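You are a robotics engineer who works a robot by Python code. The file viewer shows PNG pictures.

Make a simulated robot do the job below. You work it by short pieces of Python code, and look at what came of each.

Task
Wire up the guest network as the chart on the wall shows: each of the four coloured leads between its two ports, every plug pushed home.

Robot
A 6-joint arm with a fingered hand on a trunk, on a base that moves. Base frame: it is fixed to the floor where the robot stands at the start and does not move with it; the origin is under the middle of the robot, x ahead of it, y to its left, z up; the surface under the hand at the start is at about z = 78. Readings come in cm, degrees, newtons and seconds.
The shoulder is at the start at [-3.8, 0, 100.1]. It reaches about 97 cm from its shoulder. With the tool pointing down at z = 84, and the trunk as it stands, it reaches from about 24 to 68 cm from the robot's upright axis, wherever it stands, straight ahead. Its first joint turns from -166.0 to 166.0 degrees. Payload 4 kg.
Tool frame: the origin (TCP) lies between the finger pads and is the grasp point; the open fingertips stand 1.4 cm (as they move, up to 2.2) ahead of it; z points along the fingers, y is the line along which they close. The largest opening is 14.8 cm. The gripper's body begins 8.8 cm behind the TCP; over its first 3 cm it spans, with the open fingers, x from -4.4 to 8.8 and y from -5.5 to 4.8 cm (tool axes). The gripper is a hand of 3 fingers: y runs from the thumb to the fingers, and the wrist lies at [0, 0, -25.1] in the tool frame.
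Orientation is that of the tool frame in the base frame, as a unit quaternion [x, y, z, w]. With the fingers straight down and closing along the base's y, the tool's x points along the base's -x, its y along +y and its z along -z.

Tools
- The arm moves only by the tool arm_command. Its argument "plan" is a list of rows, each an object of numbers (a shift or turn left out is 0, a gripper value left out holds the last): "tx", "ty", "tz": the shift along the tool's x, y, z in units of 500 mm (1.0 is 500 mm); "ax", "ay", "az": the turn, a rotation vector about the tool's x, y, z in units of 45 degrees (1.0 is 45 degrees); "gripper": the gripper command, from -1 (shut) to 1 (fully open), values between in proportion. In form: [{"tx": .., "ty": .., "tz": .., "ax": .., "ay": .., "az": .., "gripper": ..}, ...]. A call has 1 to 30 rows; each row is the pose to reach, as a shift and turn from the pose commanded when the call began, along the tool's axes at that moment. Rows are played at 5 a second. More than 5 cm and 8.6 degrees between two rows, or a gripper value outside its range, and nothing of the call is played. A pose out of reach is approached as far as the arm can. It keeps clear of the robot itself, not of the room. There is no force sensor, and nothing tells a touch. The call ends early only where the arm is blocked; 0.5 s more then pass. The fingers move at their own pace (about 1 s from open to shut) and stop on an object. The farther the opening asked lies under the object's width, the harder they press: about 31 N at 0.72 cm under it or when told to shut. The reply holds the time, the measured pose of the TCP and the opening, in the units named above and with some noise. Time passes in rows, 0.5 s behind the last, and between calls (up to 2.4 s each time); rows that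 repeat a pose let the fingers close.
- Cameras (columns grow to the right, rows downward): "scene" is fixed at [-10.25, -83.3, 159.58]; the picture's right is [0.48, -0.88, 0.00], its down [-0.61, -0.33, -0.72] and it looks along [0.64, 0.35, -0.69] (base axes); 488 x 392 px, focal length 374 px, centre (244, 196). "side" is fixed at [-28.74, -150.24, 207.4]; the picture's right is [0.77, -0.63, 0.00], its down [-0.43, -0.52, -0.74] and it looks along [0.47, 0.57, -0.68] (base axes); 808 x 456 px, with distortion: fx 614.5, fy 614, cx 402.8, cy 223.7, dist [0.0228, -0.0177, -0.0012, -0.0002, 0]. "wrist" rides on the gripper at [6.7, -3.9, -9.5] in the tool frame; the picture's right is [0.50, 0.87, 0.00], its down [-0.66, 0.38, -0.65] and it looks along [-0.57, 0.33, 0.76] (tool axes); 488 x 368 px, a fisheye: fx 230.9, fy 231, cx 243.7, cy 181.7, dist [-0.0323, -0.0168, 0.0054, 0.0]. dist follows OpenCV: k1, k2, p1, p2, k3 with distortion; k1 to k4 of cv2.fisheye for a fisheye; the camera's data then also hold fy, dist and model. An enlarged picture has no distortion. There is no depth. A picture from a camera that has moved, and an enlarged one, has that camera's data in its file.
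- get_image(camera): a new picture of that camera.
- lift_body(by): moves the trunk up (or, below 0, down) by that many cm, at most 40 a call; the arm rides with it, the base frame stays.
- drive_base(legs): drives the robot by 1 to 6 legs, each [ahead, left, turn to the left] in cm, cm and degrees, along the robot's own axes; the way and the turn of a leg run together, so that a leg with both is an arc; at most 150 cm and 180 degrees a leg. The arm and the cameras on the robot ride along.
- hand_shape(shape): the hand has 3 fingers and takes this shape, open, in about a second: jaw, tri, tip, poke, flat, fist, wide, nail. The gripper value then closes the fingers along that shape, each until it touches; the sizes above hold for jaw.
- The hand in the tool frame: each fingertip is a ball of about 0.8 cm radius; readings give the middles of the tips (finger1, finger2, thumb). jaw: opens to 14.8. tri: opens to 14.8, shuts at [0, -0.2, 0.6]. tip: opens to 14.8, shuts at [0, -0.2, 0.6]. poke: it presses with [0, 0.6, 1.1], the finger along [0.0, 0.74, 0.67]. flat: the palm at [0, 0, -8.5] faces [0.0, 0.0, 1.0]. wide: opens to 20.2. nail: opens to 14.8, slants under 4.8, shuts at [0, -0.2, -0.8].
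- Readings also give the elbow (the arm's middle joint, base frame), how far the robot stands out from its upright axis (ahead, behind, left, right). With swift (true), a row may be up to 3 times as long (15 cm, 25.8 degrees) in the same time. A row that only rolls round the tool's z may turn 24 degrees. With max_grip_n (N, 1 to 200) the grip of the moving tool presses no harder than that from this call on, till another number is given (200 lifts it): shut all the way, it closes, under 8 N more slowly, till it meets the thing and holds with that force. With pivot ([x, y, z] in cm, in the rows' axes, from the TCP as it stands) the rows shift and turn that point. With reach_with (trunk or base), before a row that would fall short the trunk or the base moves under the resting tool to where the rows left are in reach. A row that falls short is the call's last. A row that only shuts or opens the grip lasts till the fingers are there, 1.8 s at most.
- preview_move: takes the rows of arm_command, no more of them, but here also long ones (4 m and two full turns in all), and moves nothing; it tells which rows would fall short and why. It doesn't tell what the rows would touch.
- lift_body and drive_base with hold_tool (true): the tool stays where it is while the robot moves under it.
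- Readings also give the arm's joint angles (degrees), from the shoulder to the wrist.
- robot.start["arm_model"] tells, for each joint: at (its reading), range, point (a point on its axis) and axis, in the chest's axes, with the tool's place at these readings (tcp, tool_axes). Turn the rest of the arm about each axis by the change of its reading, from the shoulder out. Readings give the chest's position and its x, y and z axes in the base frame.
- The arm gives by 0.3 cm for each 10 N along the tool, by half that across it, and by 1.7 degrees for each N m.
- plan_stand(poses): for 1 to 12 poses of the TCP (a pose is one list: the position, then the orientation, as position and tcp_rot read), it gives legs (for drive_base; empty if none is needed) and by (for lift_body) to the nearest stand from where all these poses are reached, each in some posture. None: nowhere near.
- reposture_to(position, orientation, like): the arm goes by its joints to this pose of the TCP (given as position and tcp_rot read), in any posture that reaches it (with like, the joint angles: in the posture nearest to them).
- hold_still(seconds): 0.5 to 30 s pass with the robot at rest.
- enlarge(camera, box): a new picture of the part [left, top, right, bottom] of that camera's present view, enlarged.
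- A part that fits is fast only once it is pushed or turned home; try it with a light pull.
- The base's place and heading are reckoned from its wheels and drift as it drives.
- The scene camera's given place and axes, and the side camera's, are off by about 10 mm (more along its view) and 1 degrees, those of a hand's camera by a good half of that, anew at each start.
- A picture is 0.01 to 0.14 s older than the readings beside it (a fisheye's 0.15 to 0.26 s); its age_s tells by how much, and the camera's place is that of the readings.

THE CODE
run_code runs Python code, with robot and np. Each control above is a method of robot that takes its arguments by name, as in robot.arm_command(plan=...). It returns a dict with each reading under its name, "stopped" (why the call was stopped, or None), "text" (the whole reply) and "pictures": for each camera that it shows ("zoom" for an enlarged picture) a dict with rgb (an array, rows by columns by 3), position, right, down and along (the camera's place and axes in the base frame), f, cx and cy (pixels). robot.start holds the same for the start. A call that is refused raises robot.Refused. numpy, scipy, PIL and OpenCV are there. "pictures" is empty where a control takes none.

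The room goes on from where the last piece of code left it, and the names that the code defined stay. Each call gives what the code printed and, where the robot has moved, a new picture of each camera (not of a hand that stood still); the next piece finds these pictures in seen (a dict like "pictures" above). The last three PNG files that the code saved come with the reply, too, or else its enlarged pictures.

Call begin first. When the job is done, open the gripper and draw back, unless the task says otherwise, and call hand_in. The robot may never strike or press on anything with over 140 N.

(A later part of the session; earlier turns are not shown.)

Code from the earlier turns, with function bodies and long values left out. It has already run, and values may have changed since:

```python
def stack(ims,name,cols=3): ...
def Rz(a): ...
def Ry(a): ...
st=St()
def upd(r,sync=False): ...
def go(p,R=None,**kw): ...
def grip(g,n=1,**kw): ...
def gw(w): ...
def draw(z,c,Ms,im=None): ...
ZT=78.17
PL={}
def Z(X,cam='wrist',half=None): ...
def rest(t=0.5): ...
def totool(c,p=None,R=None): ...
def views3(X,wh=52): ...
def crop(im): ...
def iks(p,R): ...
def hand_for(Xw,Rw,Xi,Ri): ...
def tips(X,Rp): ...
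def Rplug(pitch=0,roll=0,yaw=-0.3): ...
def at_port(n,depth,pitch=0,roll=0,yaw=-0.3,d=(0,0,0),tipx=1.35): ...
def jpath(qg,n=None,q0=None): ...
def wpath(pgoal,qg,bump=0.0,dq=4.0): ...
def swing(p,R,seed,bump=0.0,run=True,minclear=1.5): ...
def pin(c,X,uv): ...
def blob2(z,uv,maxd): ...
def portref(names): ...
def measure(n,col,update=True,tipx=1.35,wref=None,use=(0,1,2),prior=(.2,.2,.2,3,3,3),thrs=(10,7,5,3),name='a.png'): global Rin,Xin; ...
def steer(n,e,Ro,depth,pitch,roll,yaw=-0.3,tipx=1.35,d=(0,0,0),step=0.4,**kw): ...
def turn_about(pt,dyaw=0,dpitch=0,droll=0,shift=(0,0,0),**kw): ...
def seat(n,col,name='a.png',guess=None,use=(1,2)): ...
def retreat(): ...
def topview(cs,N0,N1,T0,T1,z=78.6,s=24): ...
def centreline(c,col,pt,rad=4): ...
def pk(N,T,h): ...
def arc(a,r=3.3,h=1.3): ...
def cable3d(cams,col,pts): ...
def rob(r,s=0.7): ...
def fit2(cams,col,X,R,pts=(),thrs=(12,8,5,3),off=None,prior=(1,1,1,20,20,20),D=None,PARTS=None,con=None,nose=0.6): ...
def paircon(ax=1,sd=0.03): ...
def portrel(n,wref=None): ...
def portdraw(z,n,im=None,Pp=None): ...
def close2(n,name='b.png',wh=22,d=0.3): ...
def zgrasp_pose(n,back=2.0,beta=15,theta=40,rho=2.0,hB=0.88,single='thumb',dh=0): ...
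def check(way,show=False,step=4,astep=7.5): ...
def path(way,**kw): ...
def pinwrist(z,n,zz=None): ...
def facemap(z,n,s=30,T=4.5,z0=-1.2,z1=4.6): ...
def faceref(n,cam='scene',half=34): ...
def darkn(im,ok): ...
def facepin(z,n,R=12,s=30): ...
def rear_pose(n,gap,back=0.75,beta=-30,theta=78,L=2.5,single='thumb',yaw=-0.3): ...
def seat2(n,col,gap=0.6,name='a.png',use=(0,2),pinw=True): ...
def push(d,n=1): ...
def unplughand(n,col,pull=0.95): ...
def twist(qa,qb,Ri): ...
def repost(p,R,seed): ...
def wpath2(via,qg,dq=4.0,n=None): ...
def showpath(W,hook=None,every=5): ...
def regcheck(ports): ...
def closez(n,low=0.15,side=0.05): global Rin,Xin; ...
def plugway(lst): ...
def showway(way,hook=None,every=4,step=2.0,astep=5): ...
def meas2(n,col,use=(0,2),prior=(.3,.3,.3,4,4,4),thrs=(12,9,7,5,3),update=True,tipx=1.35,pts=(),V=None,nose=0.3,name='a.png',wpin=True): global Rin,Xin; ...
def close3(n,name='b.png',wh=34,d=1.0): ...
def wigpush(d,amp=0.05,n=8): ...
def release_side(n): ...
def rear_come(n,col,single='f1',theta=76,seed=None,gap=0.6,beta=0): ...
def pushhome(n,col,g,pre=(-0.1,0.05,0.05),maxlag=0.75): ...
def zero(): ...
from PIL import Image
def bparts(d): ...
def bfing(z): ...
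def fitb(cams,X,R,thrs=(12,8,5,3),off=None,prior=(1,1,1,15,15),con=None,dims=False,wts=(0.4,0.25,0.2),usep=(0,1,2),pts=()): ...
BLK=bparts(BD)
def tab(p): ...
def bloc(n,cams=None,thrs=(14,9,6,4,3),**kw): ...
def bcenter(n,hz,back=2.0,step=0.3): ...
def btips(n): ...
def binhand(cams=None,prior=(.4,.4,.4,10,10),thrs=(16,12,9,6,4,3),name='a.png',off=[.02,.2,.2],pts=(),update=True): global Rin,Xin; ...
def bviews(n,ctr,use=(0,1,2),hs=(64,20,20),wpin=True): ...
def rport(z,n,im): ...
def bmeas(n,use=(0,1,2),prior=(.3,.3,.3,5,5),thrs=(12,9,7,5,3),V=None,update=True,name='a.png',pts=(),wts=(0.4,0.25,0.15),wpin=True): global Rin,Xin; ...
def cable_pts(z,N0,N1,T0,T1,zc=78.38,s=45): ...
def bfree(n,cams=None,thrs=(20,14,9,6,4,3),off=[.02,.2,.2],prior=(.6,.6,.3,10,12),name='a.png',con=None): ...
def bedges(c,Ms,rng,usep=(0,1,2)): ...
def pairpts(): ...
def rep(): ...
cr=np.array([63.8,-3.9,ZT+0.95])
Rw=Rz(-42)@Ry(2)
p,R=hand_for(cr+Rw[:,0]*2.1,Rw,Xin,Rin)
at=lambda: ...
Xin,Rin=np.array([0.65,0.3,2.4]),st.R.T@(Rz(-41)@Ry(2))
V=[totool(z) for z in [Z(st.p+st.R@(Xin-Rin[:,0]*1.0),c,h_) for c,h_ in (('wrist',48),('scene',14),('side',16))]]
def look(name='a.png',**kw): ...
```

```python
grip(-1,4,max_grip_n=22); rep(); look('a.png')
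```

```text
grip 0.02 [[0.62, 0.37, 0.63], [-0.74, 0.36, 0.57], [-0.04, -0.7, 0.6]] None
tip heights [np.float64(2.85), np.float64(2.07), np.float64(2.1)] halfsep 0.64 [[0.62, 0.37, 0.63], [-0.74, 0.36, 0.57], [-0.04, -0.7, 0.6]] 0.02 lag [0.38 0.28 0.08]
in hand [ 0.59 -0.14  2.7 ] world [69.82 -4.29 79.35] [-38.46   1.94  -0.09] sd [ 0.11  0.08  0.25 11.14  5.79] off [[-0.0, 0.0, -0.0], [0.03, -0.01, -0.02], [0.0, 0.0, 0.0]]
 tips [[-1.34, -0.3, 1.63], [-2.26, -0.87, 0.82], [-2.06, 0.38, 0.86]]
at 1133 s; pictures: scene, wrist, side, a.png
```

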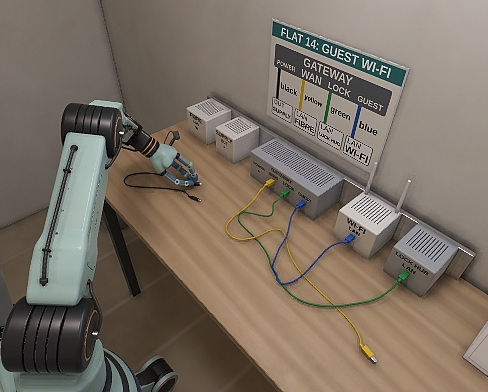

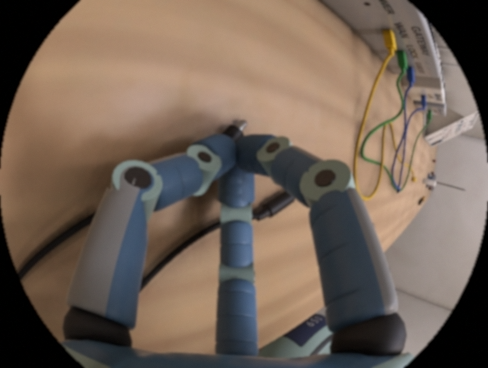

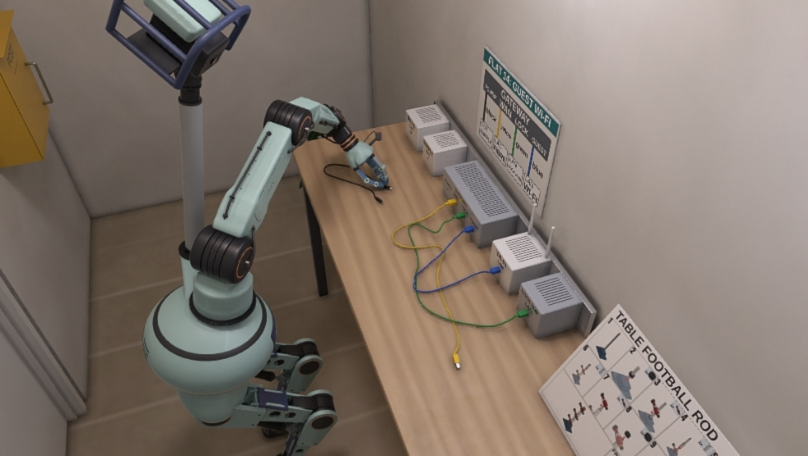

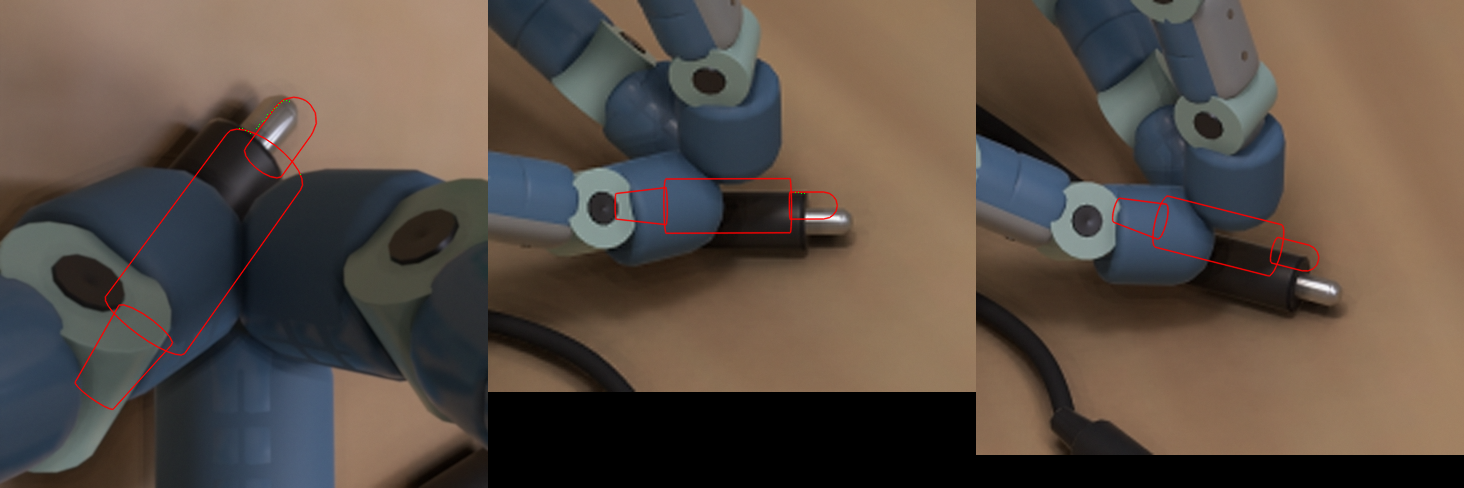

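```python
go(st.cp+[0,0,6],step=1.5,quiet=True)
r=robot.hand_shape(shape='nail'); upd(r); print(r['text'][:600])
IM=[]
for w in (4.6,3.0,2.0,1.2,0.0):
    grip(gw(w),4,max_grip_n=5)
    if w in (3.0,1.2,0.0): IM.append(Z(st.p+st.R@[0,0,-1.5],'scene',26)['rgb'])
stack(IM,'a.png')
```

```text
t: 1135.4
position: [63.41, -24.97, 87.08]
tcp_rot: [0.888, -0.266, 0.258, 0.274]
grip_width: 14.01
shape: nail
fingertips: [[6.77, 3.93, 0.67], [-6.7, 3.92, 0.91], [0.03, -7.7, 0.77]]
joint angles: [-53.0, 44.5, 0.0, 71.4, 124.4, -74.8, 0.9]
elbow: [30.49, -28.29, 120.06]
trunk travel left (down, up): [-15.0, 16.7]
robot x, y, heading: [5.79, -43.37, -19.9]
stands out: [53.6, 31.6, 54.7, 26.0]
chest position: [-0.31, -41.37, 100.66]
chest axes: [[0.9226, -0.3321, -0.196], [0.3387, 0.9409, 0.0], [0.1845, -0.0664, 0.9806]]
grip 4.66 [[2.65, 1.47, -0.77], [-2.58, 1.53, -0.86], [0.0, -3.15, -0.81]] None
grip 2.96 [[2.04, 1.12, -0.79], [-1.98, 1.12, -0.78], [0.04, -2.28, -0.79]] None
grip 1.93 [[1.59, 0.85, -0.88], [-1.49, 0.91, -0.78], [0.04, -1.78, -0.84]] None
grip 1.18 [[1.3, 0.64, -0.89], [-1.11, 0.7, -0.91], [0.01, -1.39, -0.75]] None
grip 0.0 [[0.69, 0.35, -0.66], [-0.74, 0.38, -0.73], [-0.01, -0.58, -0.69]] None
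at 1144 s; pictures: scene, wrist, side, a.png
```

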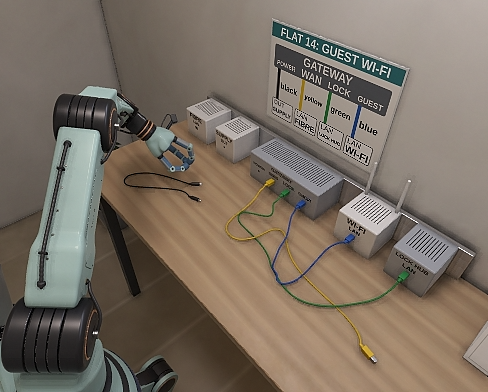

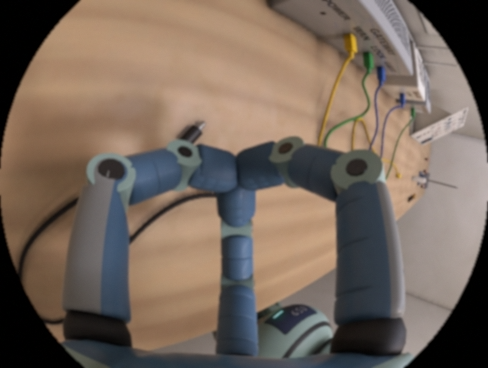

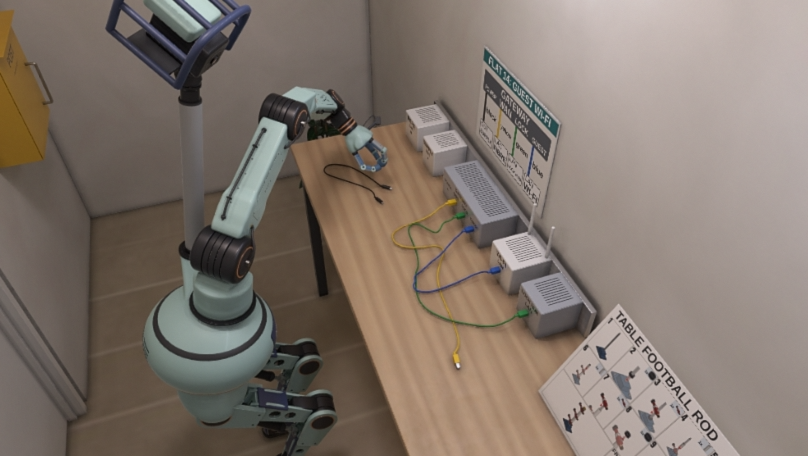

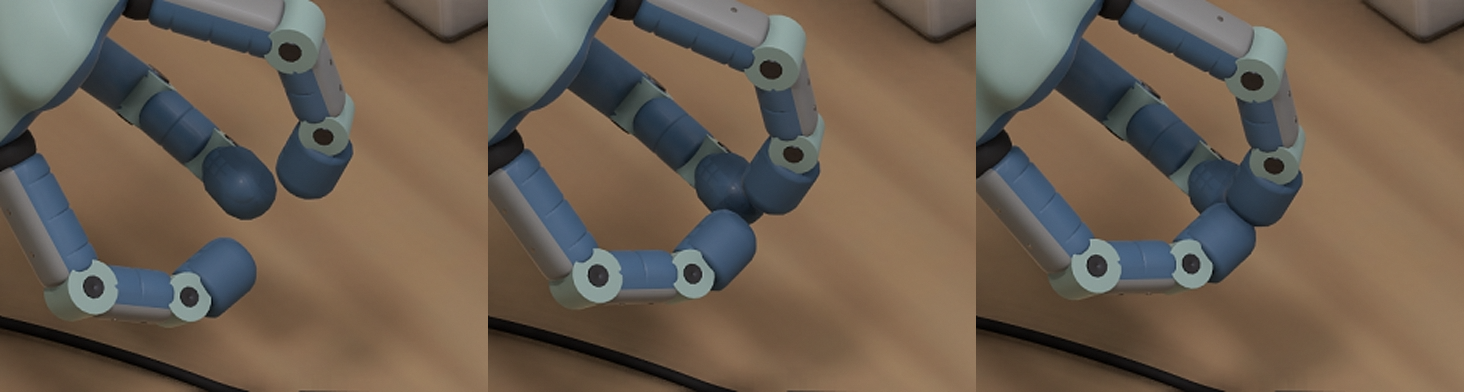

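```python
r=robot.hand_shape(shape='jaw'); upd(r); grip(gw(3.0),4,max_grip_n=4)
PL['k1']=(np.array([69.9,-4.3,78.72]),Rz(-42))
KW=dict(beta=0,theta=48,hB=1.0,back=2.0,single='f1')
p,R=zgrasp_pose('k1',**KW); go(p+[0.3,0.2,1.5],R,step=1,astep=3,quiet=True); grip(gw(2.15),3); rest()
BW=[0.6,5]
X,Rp=PL['k1']; V=views3(X-Rp[:,0],48); ims=bloc('k1',V,off=[.02,.2,.2],thrs=(22,16,10,6,4,3)); btips('k1')
bcenter('k1',0.9,back=2.1); ims2=bloc('k1'); btips('k1'); rep()
stack([ims[0],ims[1]]+ims2,'a.png')
```

```text
grip 3.01 [[1.82, 1.02, 0.43], [-1.8, 0.98, 0.48], [-0.03, -2.28, 0.53]] None
grip 2.14 [[1.65, 0.89, 0.52], [-1.66, 0.86, 0.52], [0.01, -1.77, 0.66]] None
rest [68.51 -2.94 81.4 ] fk [68.59 -2.88 81.36] cmd [68.74 -2.79 81.61]
k1 [69.98 -4.62 78.74] [-42.17  -0.09   0.  ] sd [0.02 0.04 0.04 0.5  0.42]
tips [[-0.53, 0.25, 3.65], [-2.5, -1.32, 1.58], [-2.32, 1.79, 1.57]]
shift [ 0.07 -0.39 -1.24]
rest [68.53 -3.27 80.33] fk [68.66 -3.22 80.3 ] cmd [68.81 -3.17 80.37]
k1 [69.97 -4.5  78.74] [-42.06   0.04   0.  ] sd [0.02 0.05 0.04 0.57 0.49]
tips [[-0.21, -0.06, 2.58], [-2.18, -1.62, 0.5], [-2.0, 1.49, 0.49]]
tip heights [np.float64(3.15), np.float64(1.07), np.float64(1.06)] halfsep 1.56 [[1.6, 0.95, 0.59], [-1.66, 0.86, 0.52], [0.01, -1.77, 0.66]] 2.15 lag [0.29 0.1  0.04]
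at 1153 s; pictures: scene, wrist, side, a.png
```

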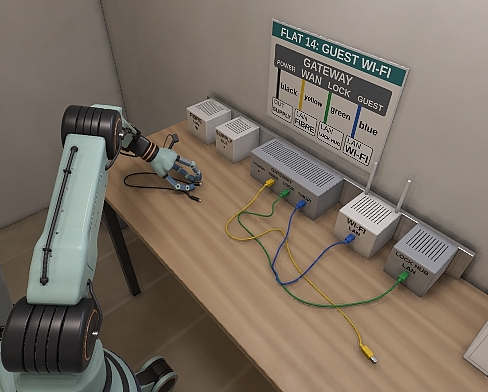

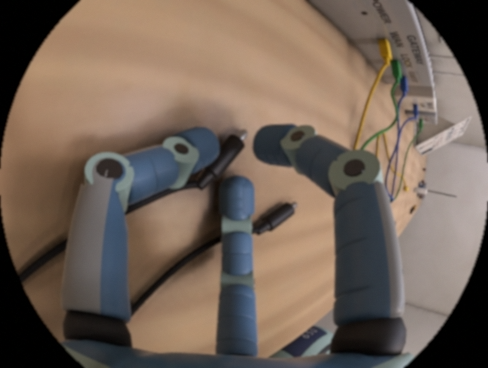

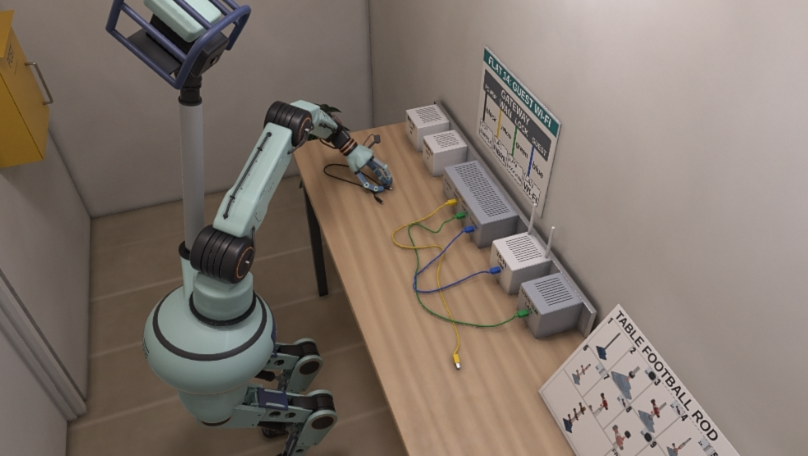

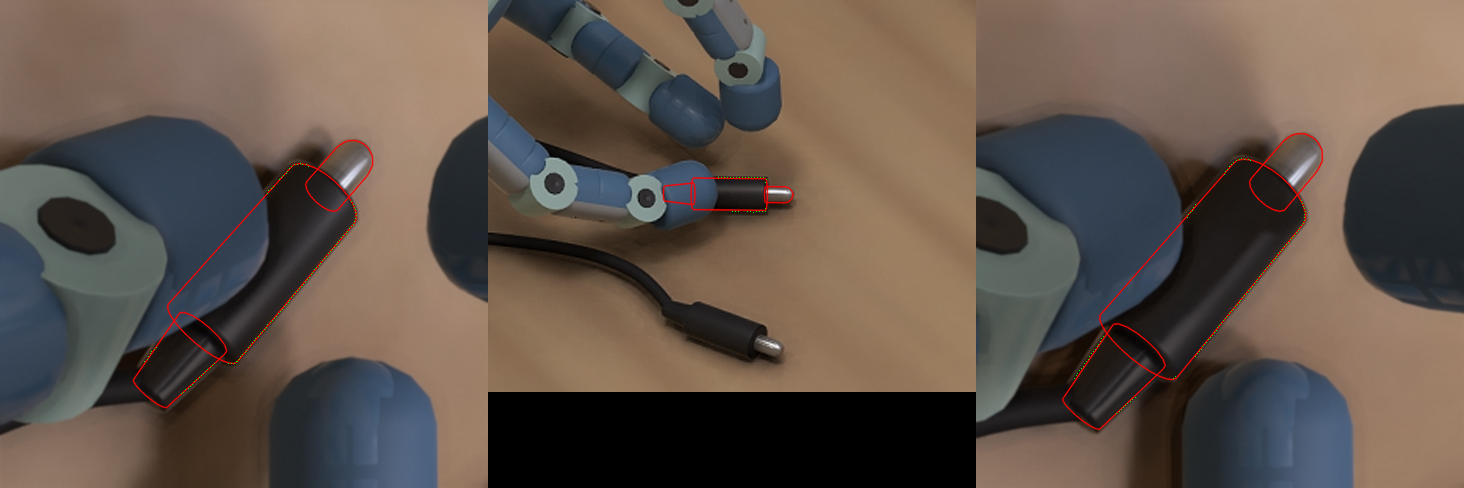

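```python
def rep():
    T_=pairpts(); print('h',[float(round(t[2]-ZT,2)) for t in T_],'hs %.2f'%(np.linalg.norm(T_[1]-T_[2])/2),st.r['fingertips'],st.r['grip_width'],'lag',st.cp-st.p)
grip(gw(1.8),3); rep()
for k in range(7):
    go(st.cp+[0,0,-0.1],step=0.1,quiet=True); rep()
    if (st.cp-st.p)[2]<-0.12: break
btips('k1')
```

```text
grip 1.84 [[1.46, 0.77, 0.46], [-1.36, 0.86, 0.56], [-0.03, -1.57, 0.45]] None
h [3.07, 1.22, 1.24] hs 1.39 [[1.46, 0.77, 0.46], [-1.36, 0.86, 0.56], [-0.03, -1.57, 0.45]] 1.84 lag [0.29 0.1  0.05]
h [2.83, 0.97, 0.94] hs 1.44 [[1.47, 0.96, 0.55], [-1.36, 0.86, 0.56], [0.0, -1.68, 0.49]] 1.84 lag [0.28 0.21 0.2 ]
h [2.76, 0.9, 0.87] hs 1.44 [[1.47, 0.96, 0.55], [-1.36, 0.86, 0.56], [0.0, -1.68, 0.49]] 1.84 lag [0.15 0.21 0.17]
h [2.76, 0.9, 0.87] hs 1.44 [[1.47, 0.96, 0.55], [-1.36, 0.86, 0.56], [0.0, -1.68, 0.49]] 1.84 lag [0.32 0.19 0.07]
h [2.78, 0.92, 0.92] hs 1.40 [[1.47, 0.96, 0.55], [-1.36, 0.86, 0.56], [-0.02, -1.59, 0.49]] 1.81 lag [ 0.26  0.18 -0.05]
h [2.76, 0.9, 0.9] hs 1.40 [[1.47, 0.96, 0.55], [-1.36, 0.86, 0.56], [-0.02, -1.59, 0.49]] 1.78 lag [ 0.24  0.13 -0.13]
tips [[-0.26, -0.14, 2.2], [-1.92, -1.47, 0.33], [-2.02, 1.32, 0.33]]
at 1156 s; pictures: scene, wrist, side
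```

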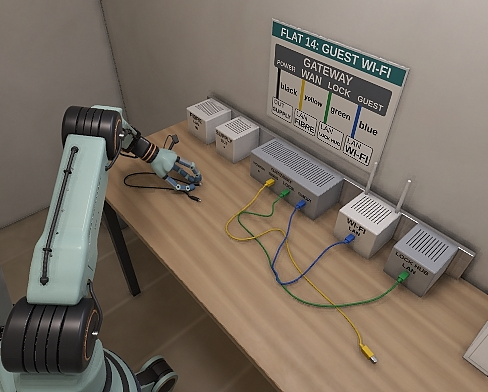

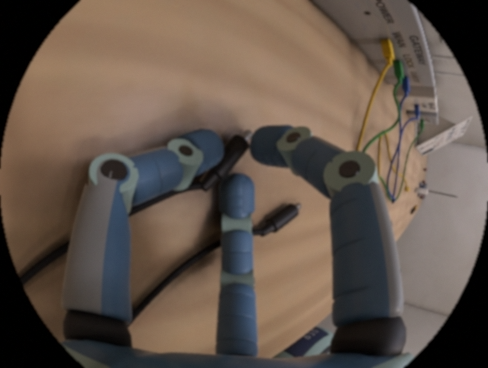

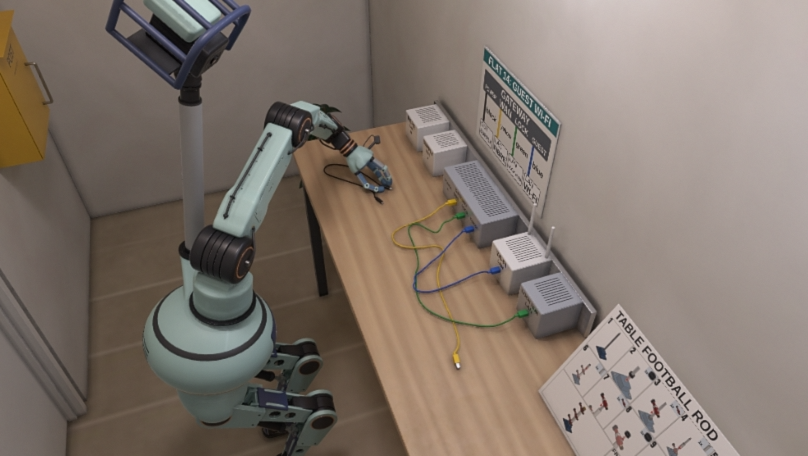

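```python
for k in range(2):
    go(st.cp+[0,0,-0.1],step=0.1,quiet=True); rep()
X,Rp=PL['k1']
stack([Z(X-Rp[:,0]*2.5,'scene',16)['rgb'],crop(Z(X-Rp[:,0]*2.5,'side',18)['rgb'])],'a.png')
```

```text
h [2.6, 0.68, 0.71] hs 1.40 [[1.47, 0.96, 0.55], [-1.39, 0.88, 0.63], [-0.01, -1.55, 0.57]] 1.67 lag [ 0.08 -0.08 -0.07]
h [2.57, 0.65, 0.74] hs 1.38 [[1.47, 0.96, 0.55], [-1.39, 0.88, 0.63], [-0.02, -1.52, 0.48]] 1.74 lag [ 0.07 -0.07 -0.14]
at 1158 s; pictures: scene, wrist, side, a.png
```

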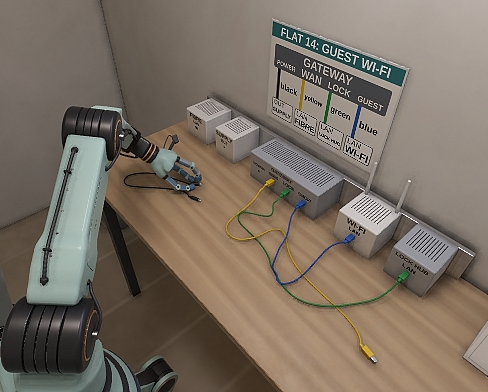

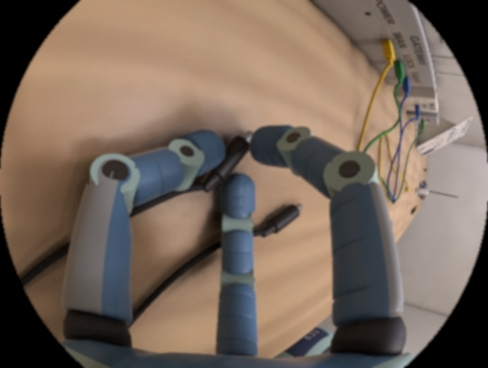

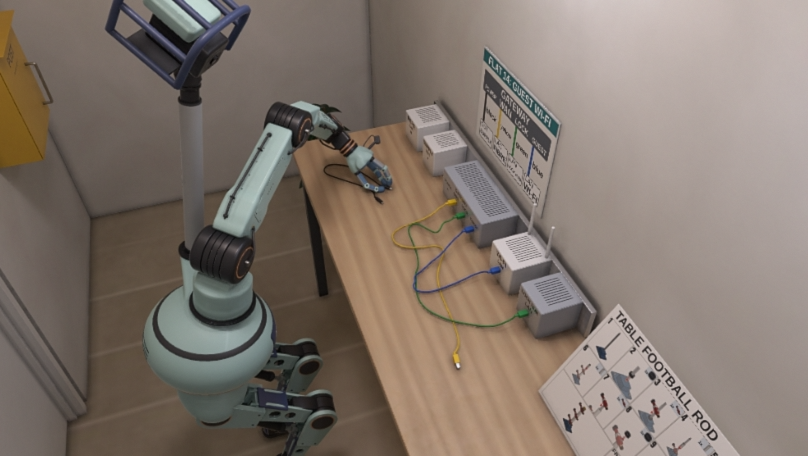

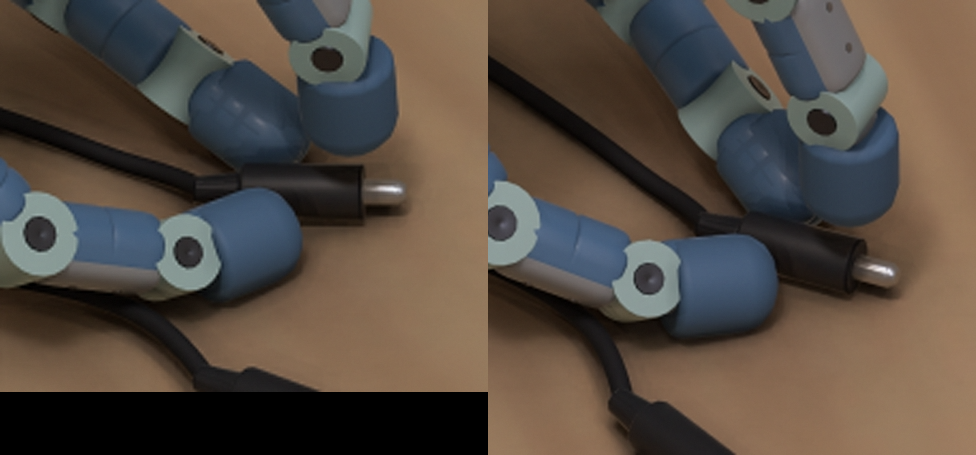

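```python
for k in range(2):
    go(st.cp+[0,0,-0.08],step=0.1,quiet=True); rep()
btips('k1')
grip(gw(1.45),3,max_grip_n=4); rep(); go(st.cp+[0,0,-0.08],step=0.1,quiet=True); rep()
grip(gw(1.1),3); rep(); btips('k1')
Xin,Rin=st.R.T@(X-st.p),st.R.T@Rp
stack([Z(X-Rp[:,0]*1.0,'wrist',48)['rgb'],Z(X-Rp[:,0]*1.5,'scene',14)['rgb'],crop(Z(X-Rp[:,0]*1.5,'side',16)['rgb'])],'b.png')
go(st.cp+[0,0,1.5],step=0.2,quiet=True); rep(); BW=[1,2]; look()
```

```text
h [2.65, 0.73, 0.81] hs 1.35 [[1.47, 0.96, 0.55], [-1.34, 0.77, 0.59], [-0.02, -1.58, 0.45]] 1.86 lag [ 0.2   0.01 -0.29]
h [2.68, 0.74, 0.84] hs 1.44 [[1.47, 0.96, 0.55], [-1.47, 0.91, 0.58], [-0.02, -1.58, 0.45]] 1.72 lag [ 0.23 -0.01 -0.4 ]
tips [[-0.34, -0.03, 2.11], [-2.04, -1.45, 0.17], [-2.12, 1.43, 0.27]]
grip 1.41 [[1.13, 0.63, 0.45], [-1.24, 0.81, 0.53], [-0.04, -1.24, 0.52]] None
h [2.18, 0.66, 0.69] hs 1.19 [[1.13, 0.63, 0.45], [-1.24, 0.81, 0.53], [-0.04, -1.24, 0.52]] 1.41 lag [ 0.13 -0.14 -0.18]
h [2.16, 0.64, 0.67] hs 1.19 [[1.13, 0.63, 0.45], [-1.24, 0.81, 0.53], [-0.04, -1.24, 0.52]] 1.4 lag [ 0.14 -0.15 -0.24]
grip 1.36 [[0.64, 0.42, 0.22], [-1.11, 0.86, 0.42], [0.02, -1.25, 0.39]] None
h [1.89, 0.79, 0.76] hs 1.20 [[0.64, 0.42, 0.22], [-1.11, 0.86, 0.42], [0.02, -1.25, 0.39]] 1.36 lag [ 0.11 -0.17 -0.21]
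tips [[-1.27, 0.22, 1.32], [-1.98, -1.03, 0.22], [-2.06, 1.36, 0.19]]
h [2.98, 1.59, 1.62] hs 1.14 [[0.76, 0.5, 0.35], [-1.28, 0.54, 0.49], [0.0, -1.33, 0.64]] 1.26 lag [0.28 0.11 0.22]
in hand [0.3  0.31 2.29] world [69.92 -4.69 79.49] [-42.34   2.42  -0.18] sd [0.06 0.04 0.12 1.33 0.99] off [[0.0, 0.0, 0.0], [-0.11, 0.05, 0.12], [-0.13, -0.03, -0.29]]
 tips [[-1.18, 0.06, 1.62], [-2.18, -1.0, 0.18], [-1.96, 1.26, 0.22]]
at 1163 s; pictures: scene, wrist, side, b.png, a.png
```

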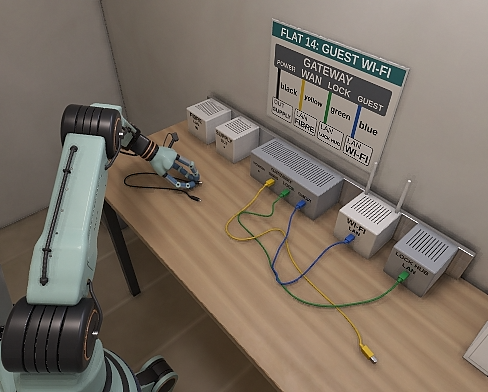

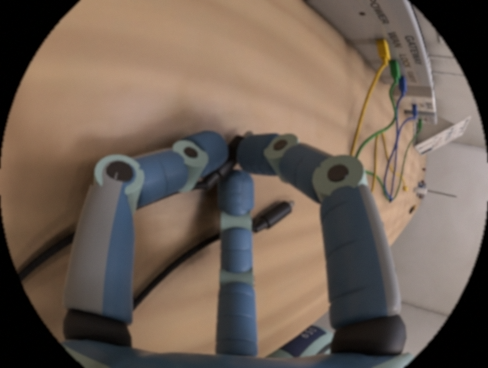

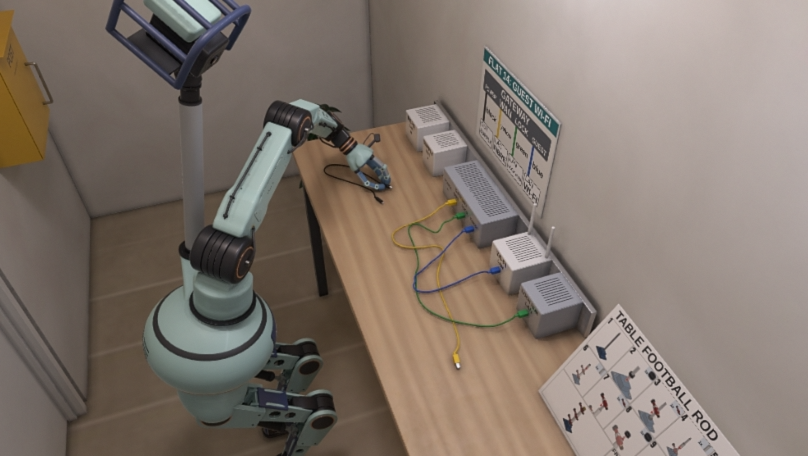

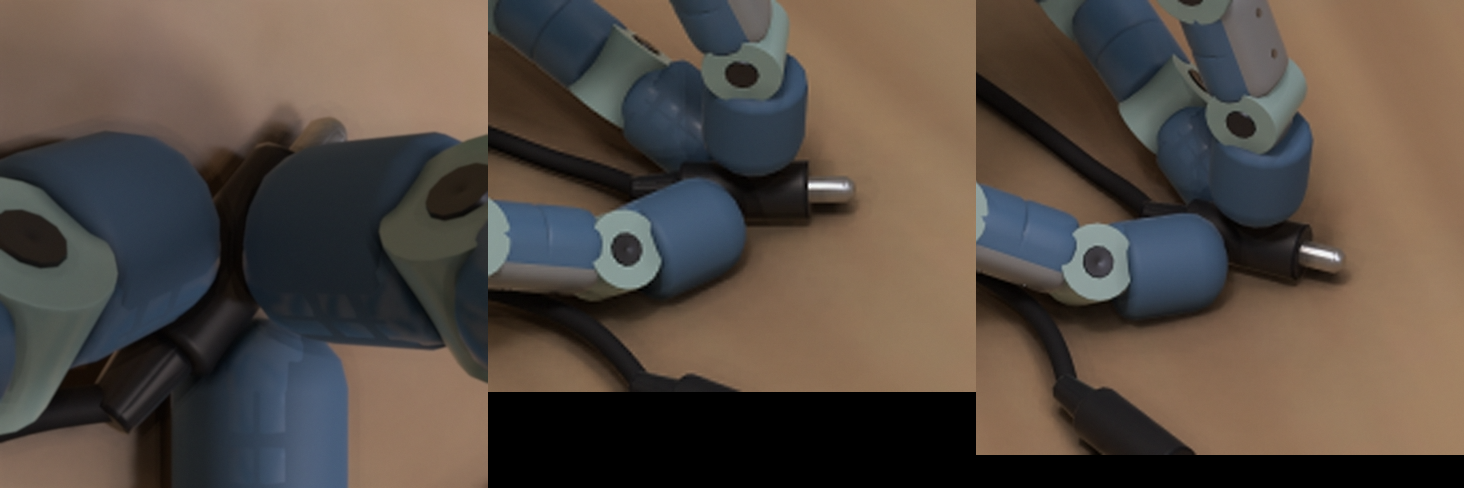

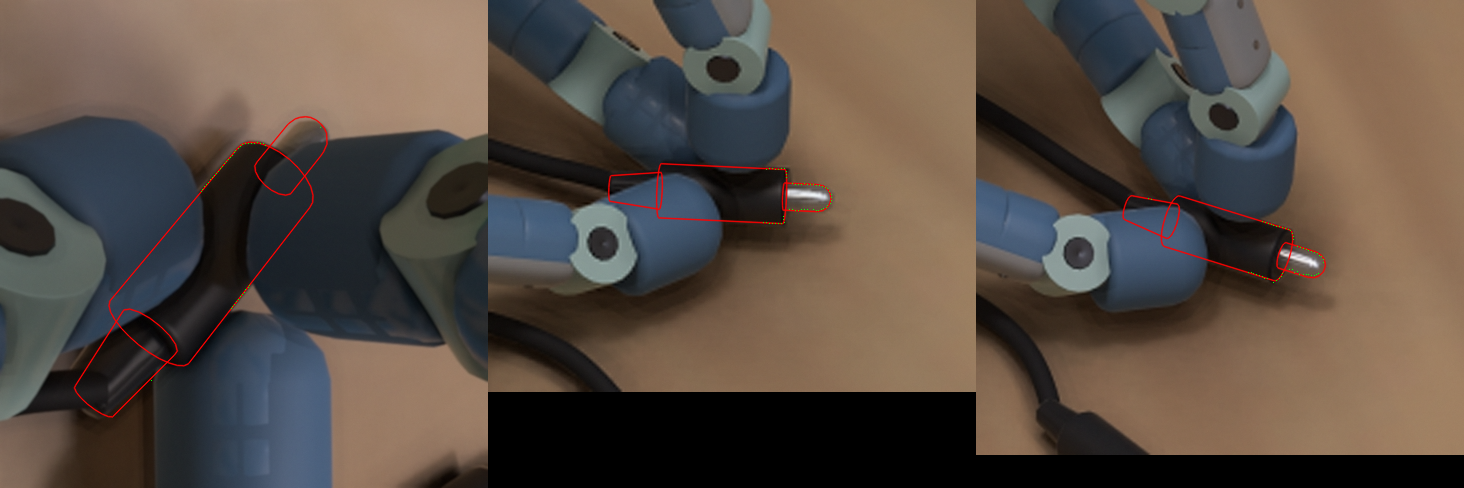

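```python
way=plugway([([66.5,-3.8,80.4],-40,2,0),([61.5,-3.2,80.5],-34,2,0),([61.0,-3.2,80.5],-34,2,0),([62.3,-4.1,80.5],-38,2,0)])
path(way,step=0.8,astep=2.5); rest(); rep(); look(thrs=(10,7,5,4,3))
zw=Z([63.5,-4,78.5],'wrist',70); Image.fromarray(topview(zw,60,68,-10,1,z=78.38,s=70)).save('b.png')
for r_ in cable_pts(zw,63,66.5,-7,-1): print(r_[0],[(float(a),b) for a,b in r_[1]])
```

```text
at [60.57 -2.99 81.65] err [-0.23 -0.2  -0.06] [-0.18  0.21  0.25] w 1.1 j [-59.2, 42.9, 0.0, 90.0, 115.5, -69.4, 16.4]
rest [60.57 -2.98 81.65] fk [60.47 -2.87 81.84] cmd [60.8  -2.79 81.71]
h [4.09, 2.6, 2.7] hs 1.03 [[1.1, 0.51, 0.44], [-1.11, 0.55, 0.55], [-0.02, -1.2, 0.47]] 1.13 lag [0.23 0.19 0.06]
in hand [0.17 0.37 2.54] world [62.1  -4.46 80.21] [-45.25   8.85  -0.99] sd [0.09 0.07 0.13 1.82 1.56] off [[0.0, 0.0, 0.0], [-0.11, 0.0, -0.03], [-0.05, -0.01, -0.08]]
 tips [[-1.32, 0.18, 1.87], [-2.1, -1.08, 0.23], [-2.4, 0.96, 0.32]]
-1.0 []
-1.49 []
-1.98 [(63.21, 0.42)]
-2.47 [(63.42, 0.49)]
-2.96 [(63.67, 0.44)]
-3.44 [(63.86, 0.42)]
-3.93 [(64.0, 0.4)]
-4.42 [(64.13, 0.4)]
-4.91 [(64.2, 0.4)]
-5.4 [(64.24, 0.4)]
-5.89 [(64.24, 0.4)]
-6.38 [(64.2, 0.44)]
-6.87 [(64.14, 0.51), (63.2, 0.4)]
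at 1167 s; pictures: scene, wrist, side, a.png, b.png
```

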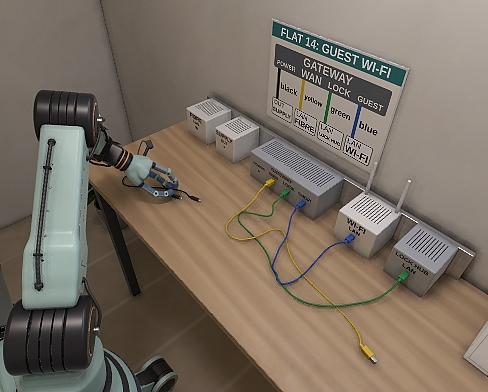

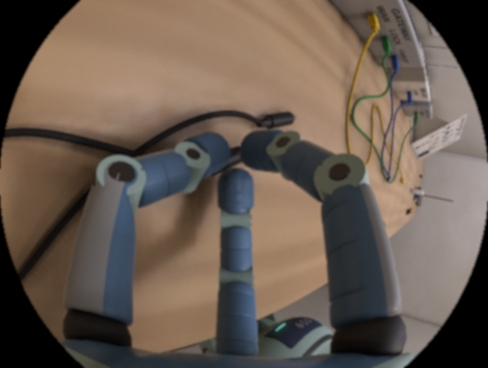

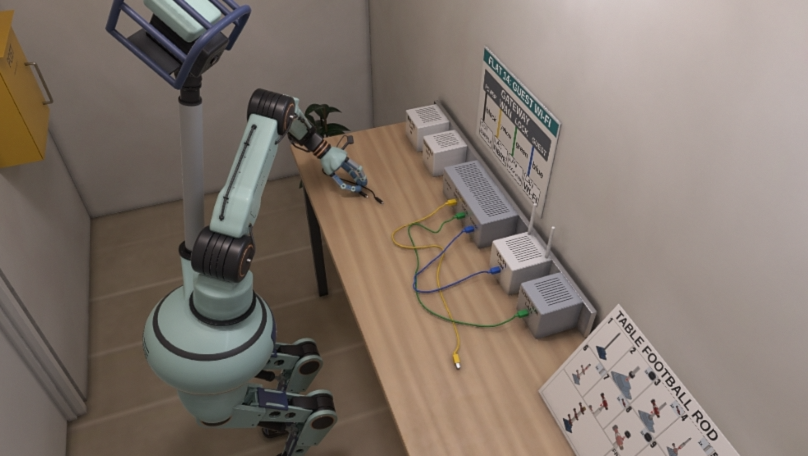

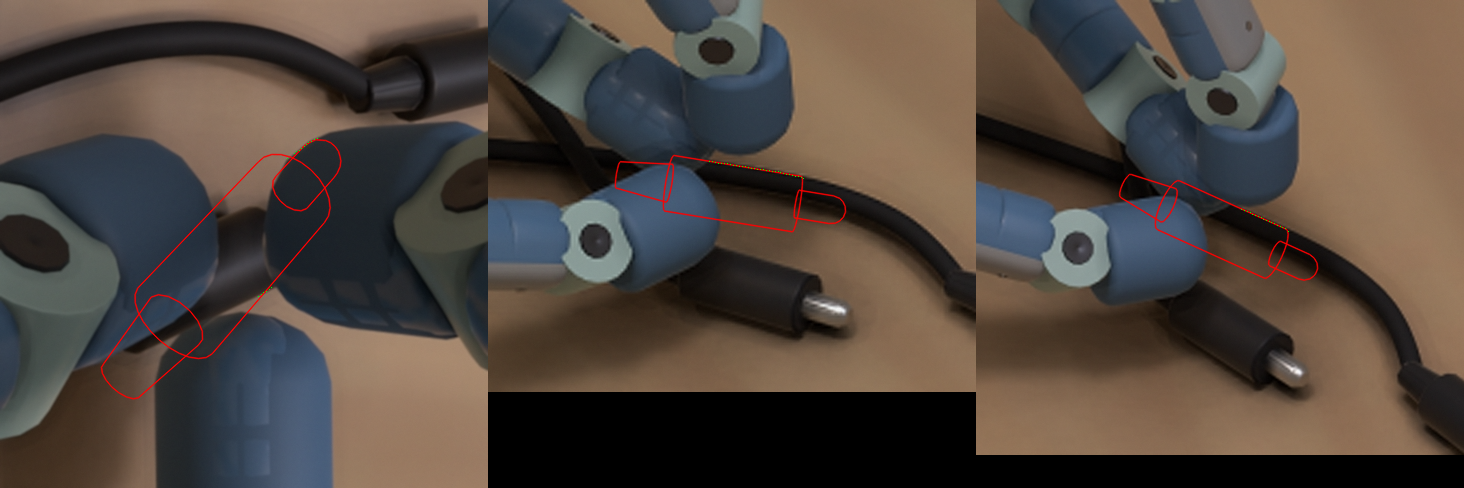

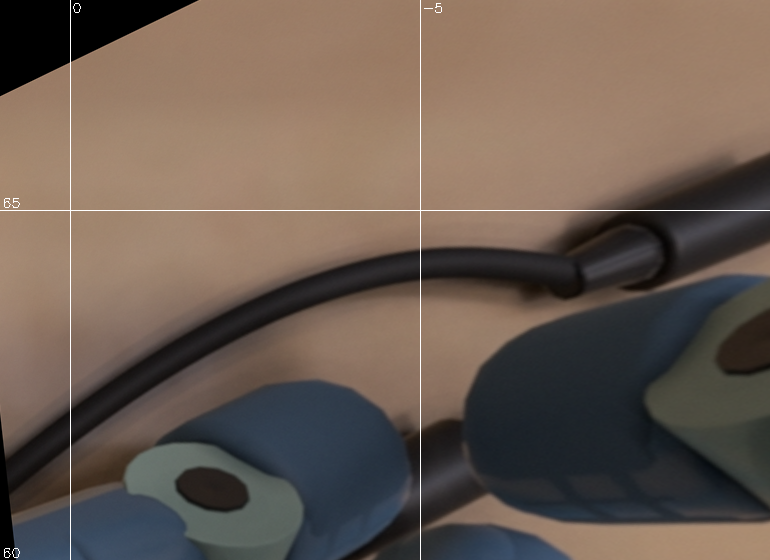

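```python
grip(gw(3.5),3)
PL['k1']=(np.array([61.2,-5.2,78.72]),Rz(-60))
p,R=zgrasp_pose('k1',**KW); print(iks(p,R)); go(p+[0.3,0.2,2.0],R,step=1,astep=3,quiet=True); rest()
X,Rp=PL['k1']; V=views3(X-Rp[:,0]*1.5,62)
stack([crop(draw(z,z,[m@Rp.T+X for m in BLK])) for k,z in enumerate(V)],'a.png')
Image.fromarray(topview(V[0],56,66,-9,2,z=78.7,s=60)).save('b.png')
```

```text
grip 3.42 [[2.16, 1.26, 0.61], [-2.17, 1.27, 0.52], [0.01, -2.46, 0.51]] None
[[-57, 52, 0, 72, -51, 83, -160], [-57, 52, 0, 72, 129, -83, 20]]
rest [60.28 -3.25 82.09] fk [60.22 -3.35 82.08] cmd [60.52 -3.3  82.11]
at 1171 s; pictures: scene, wrist, side, a.png, b.png
```

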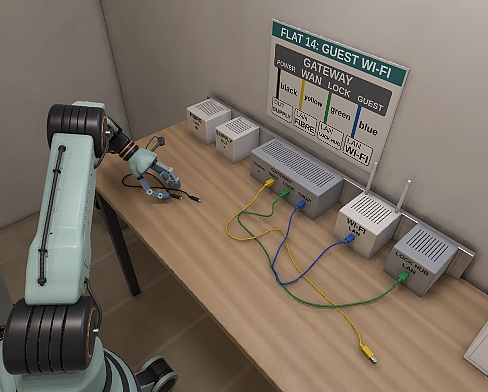

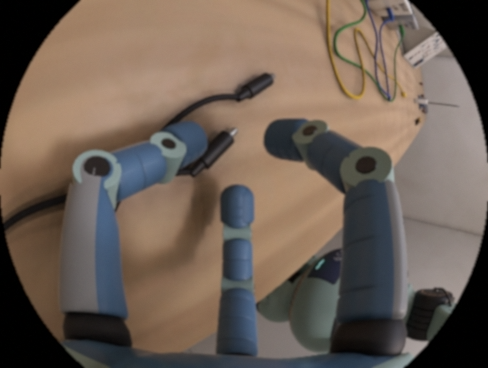

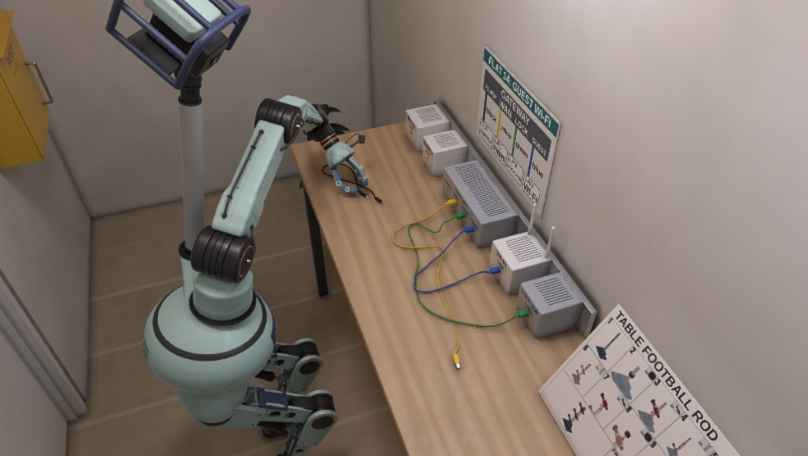

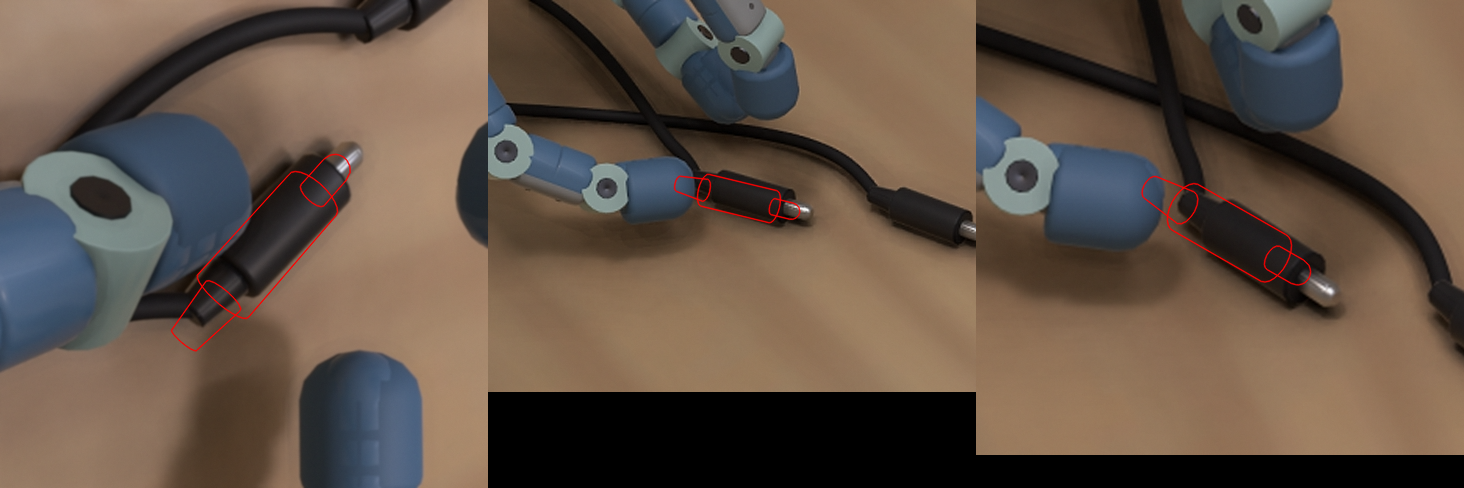

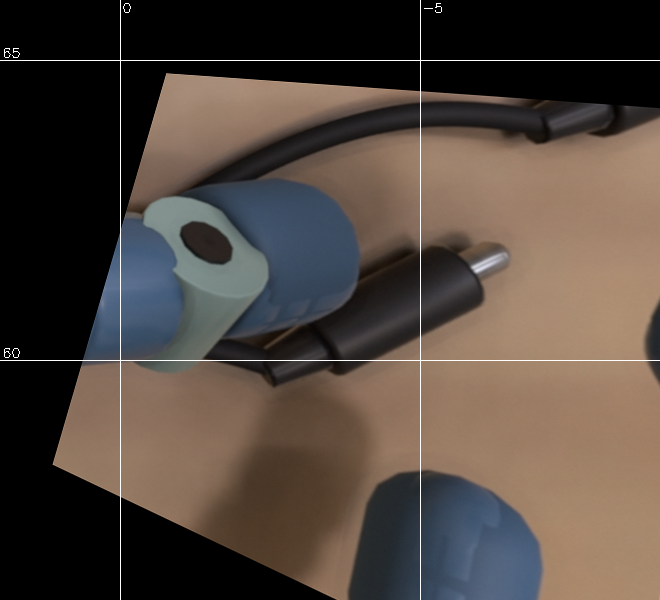

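```python
BW=[0.6,5]
PL['k1']=(np.array([61.42,-5.65,78.72]),Rz(-61)); ims=bloc('k1',V,off=[.02,.2,.2],thrs=(12,8,6,4,3))
grip(gw(2.1),3)
def bdown(n,back=2.0):
    bcenter(n,1.5,back=back); bloc(n); bcenter(n,1.0,back=back); ims=bloc(n); btips(n)
    X,Rp=PL[n]; T_=pairpts(); m=Rp.T@((T_[1]+T_[2])/2-X)
    go(st.cp+Rp[:,0]*(-back-m[0])*0.8-Rp[:,1]*m[1]*0.8,step=0.1,quiet=True)
    grip(gw(1.75),3,max_grip_n=4)
    for k in range(10):
        go(st.cp+[0,0,-0.1],step=0.1,quiet=True); T_=pairpts(); h=(T_[1][2]+T_[2][2])/2-ZT
        if (st.cp-st.p)[2]<-0.32 or (h<0.76 and (st.cp-st.p)[2]<-0.15): break
    rep(); ims+=bloc(n); btips(n); return ims
ims=bdown('k1',2.0); X,Rp=PL['k1']
stack(ims+[Z(X-Rp[:,0]*2.0,'scene',16)['rgb']],'a.png')
```

```text
k1 [61.4  -5.56 78.7 ] [-63.3    0.01  -0.  ] sd [0.03 0.04 0.04 0.47 0.46]
grip 2.01 [[1.67, 0.93, 0.69], [-1.63, 0.97, 0.56], [0.04, -1.86, 0.55]] None
shift [ 0.32 -0.69 -1.37]
rest [60.41 -4.19 80.69] fk [60.46 -4.17 80.5 ] cmd [60.84 -3.99 80.74]
k1 [61.47 -5.46 78.72] [-63.22  -0.01  -0.  ] sd [0.02 0.05 0.05 0.57 0.42]
shift [ 0.23  0.38 -0.51]
rest [60.84 -3.59 80.14] fk [60.68 -3.73 80.05] cmd [61.06 -3.61 80.23]
k1 [61.53 -5.55 78.75] [-63.58   0.08  -0.  ] sd [0.03 0.05 0.05 0.57 0.5 ]
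tips [[-0.28, 0.4, 2.35], [-2.07, -1.36, 0.4], [-2.36, 1.87, 0.35]]
grip 1.62 [[1.48, 0.81, 0.58], [-1.35, 0.85, 0.66], [0.06, -1.65, 0.66]] None
h [2.57, 0.63, 0.75] hs 1.42 [[1.54, 0.74, 0.51], [-1.41, 0.82, 0.58], [0.02, -1.63, 0.47]] 1.75 lag [ 0.18  0.11 -0.18]
k1 [61.47 -5.53 78.73] [-62.5    0.02   0.  ] sd [0.03 0.05 0.05 0.57 0.56]
tips [[-0.21, 0.31, 2.02], [-1.75, -1.29, 0.08], [-1.97, 1.53, 0.19]]
at 1180 s; pictures: scene, wrist, side, a.png
```

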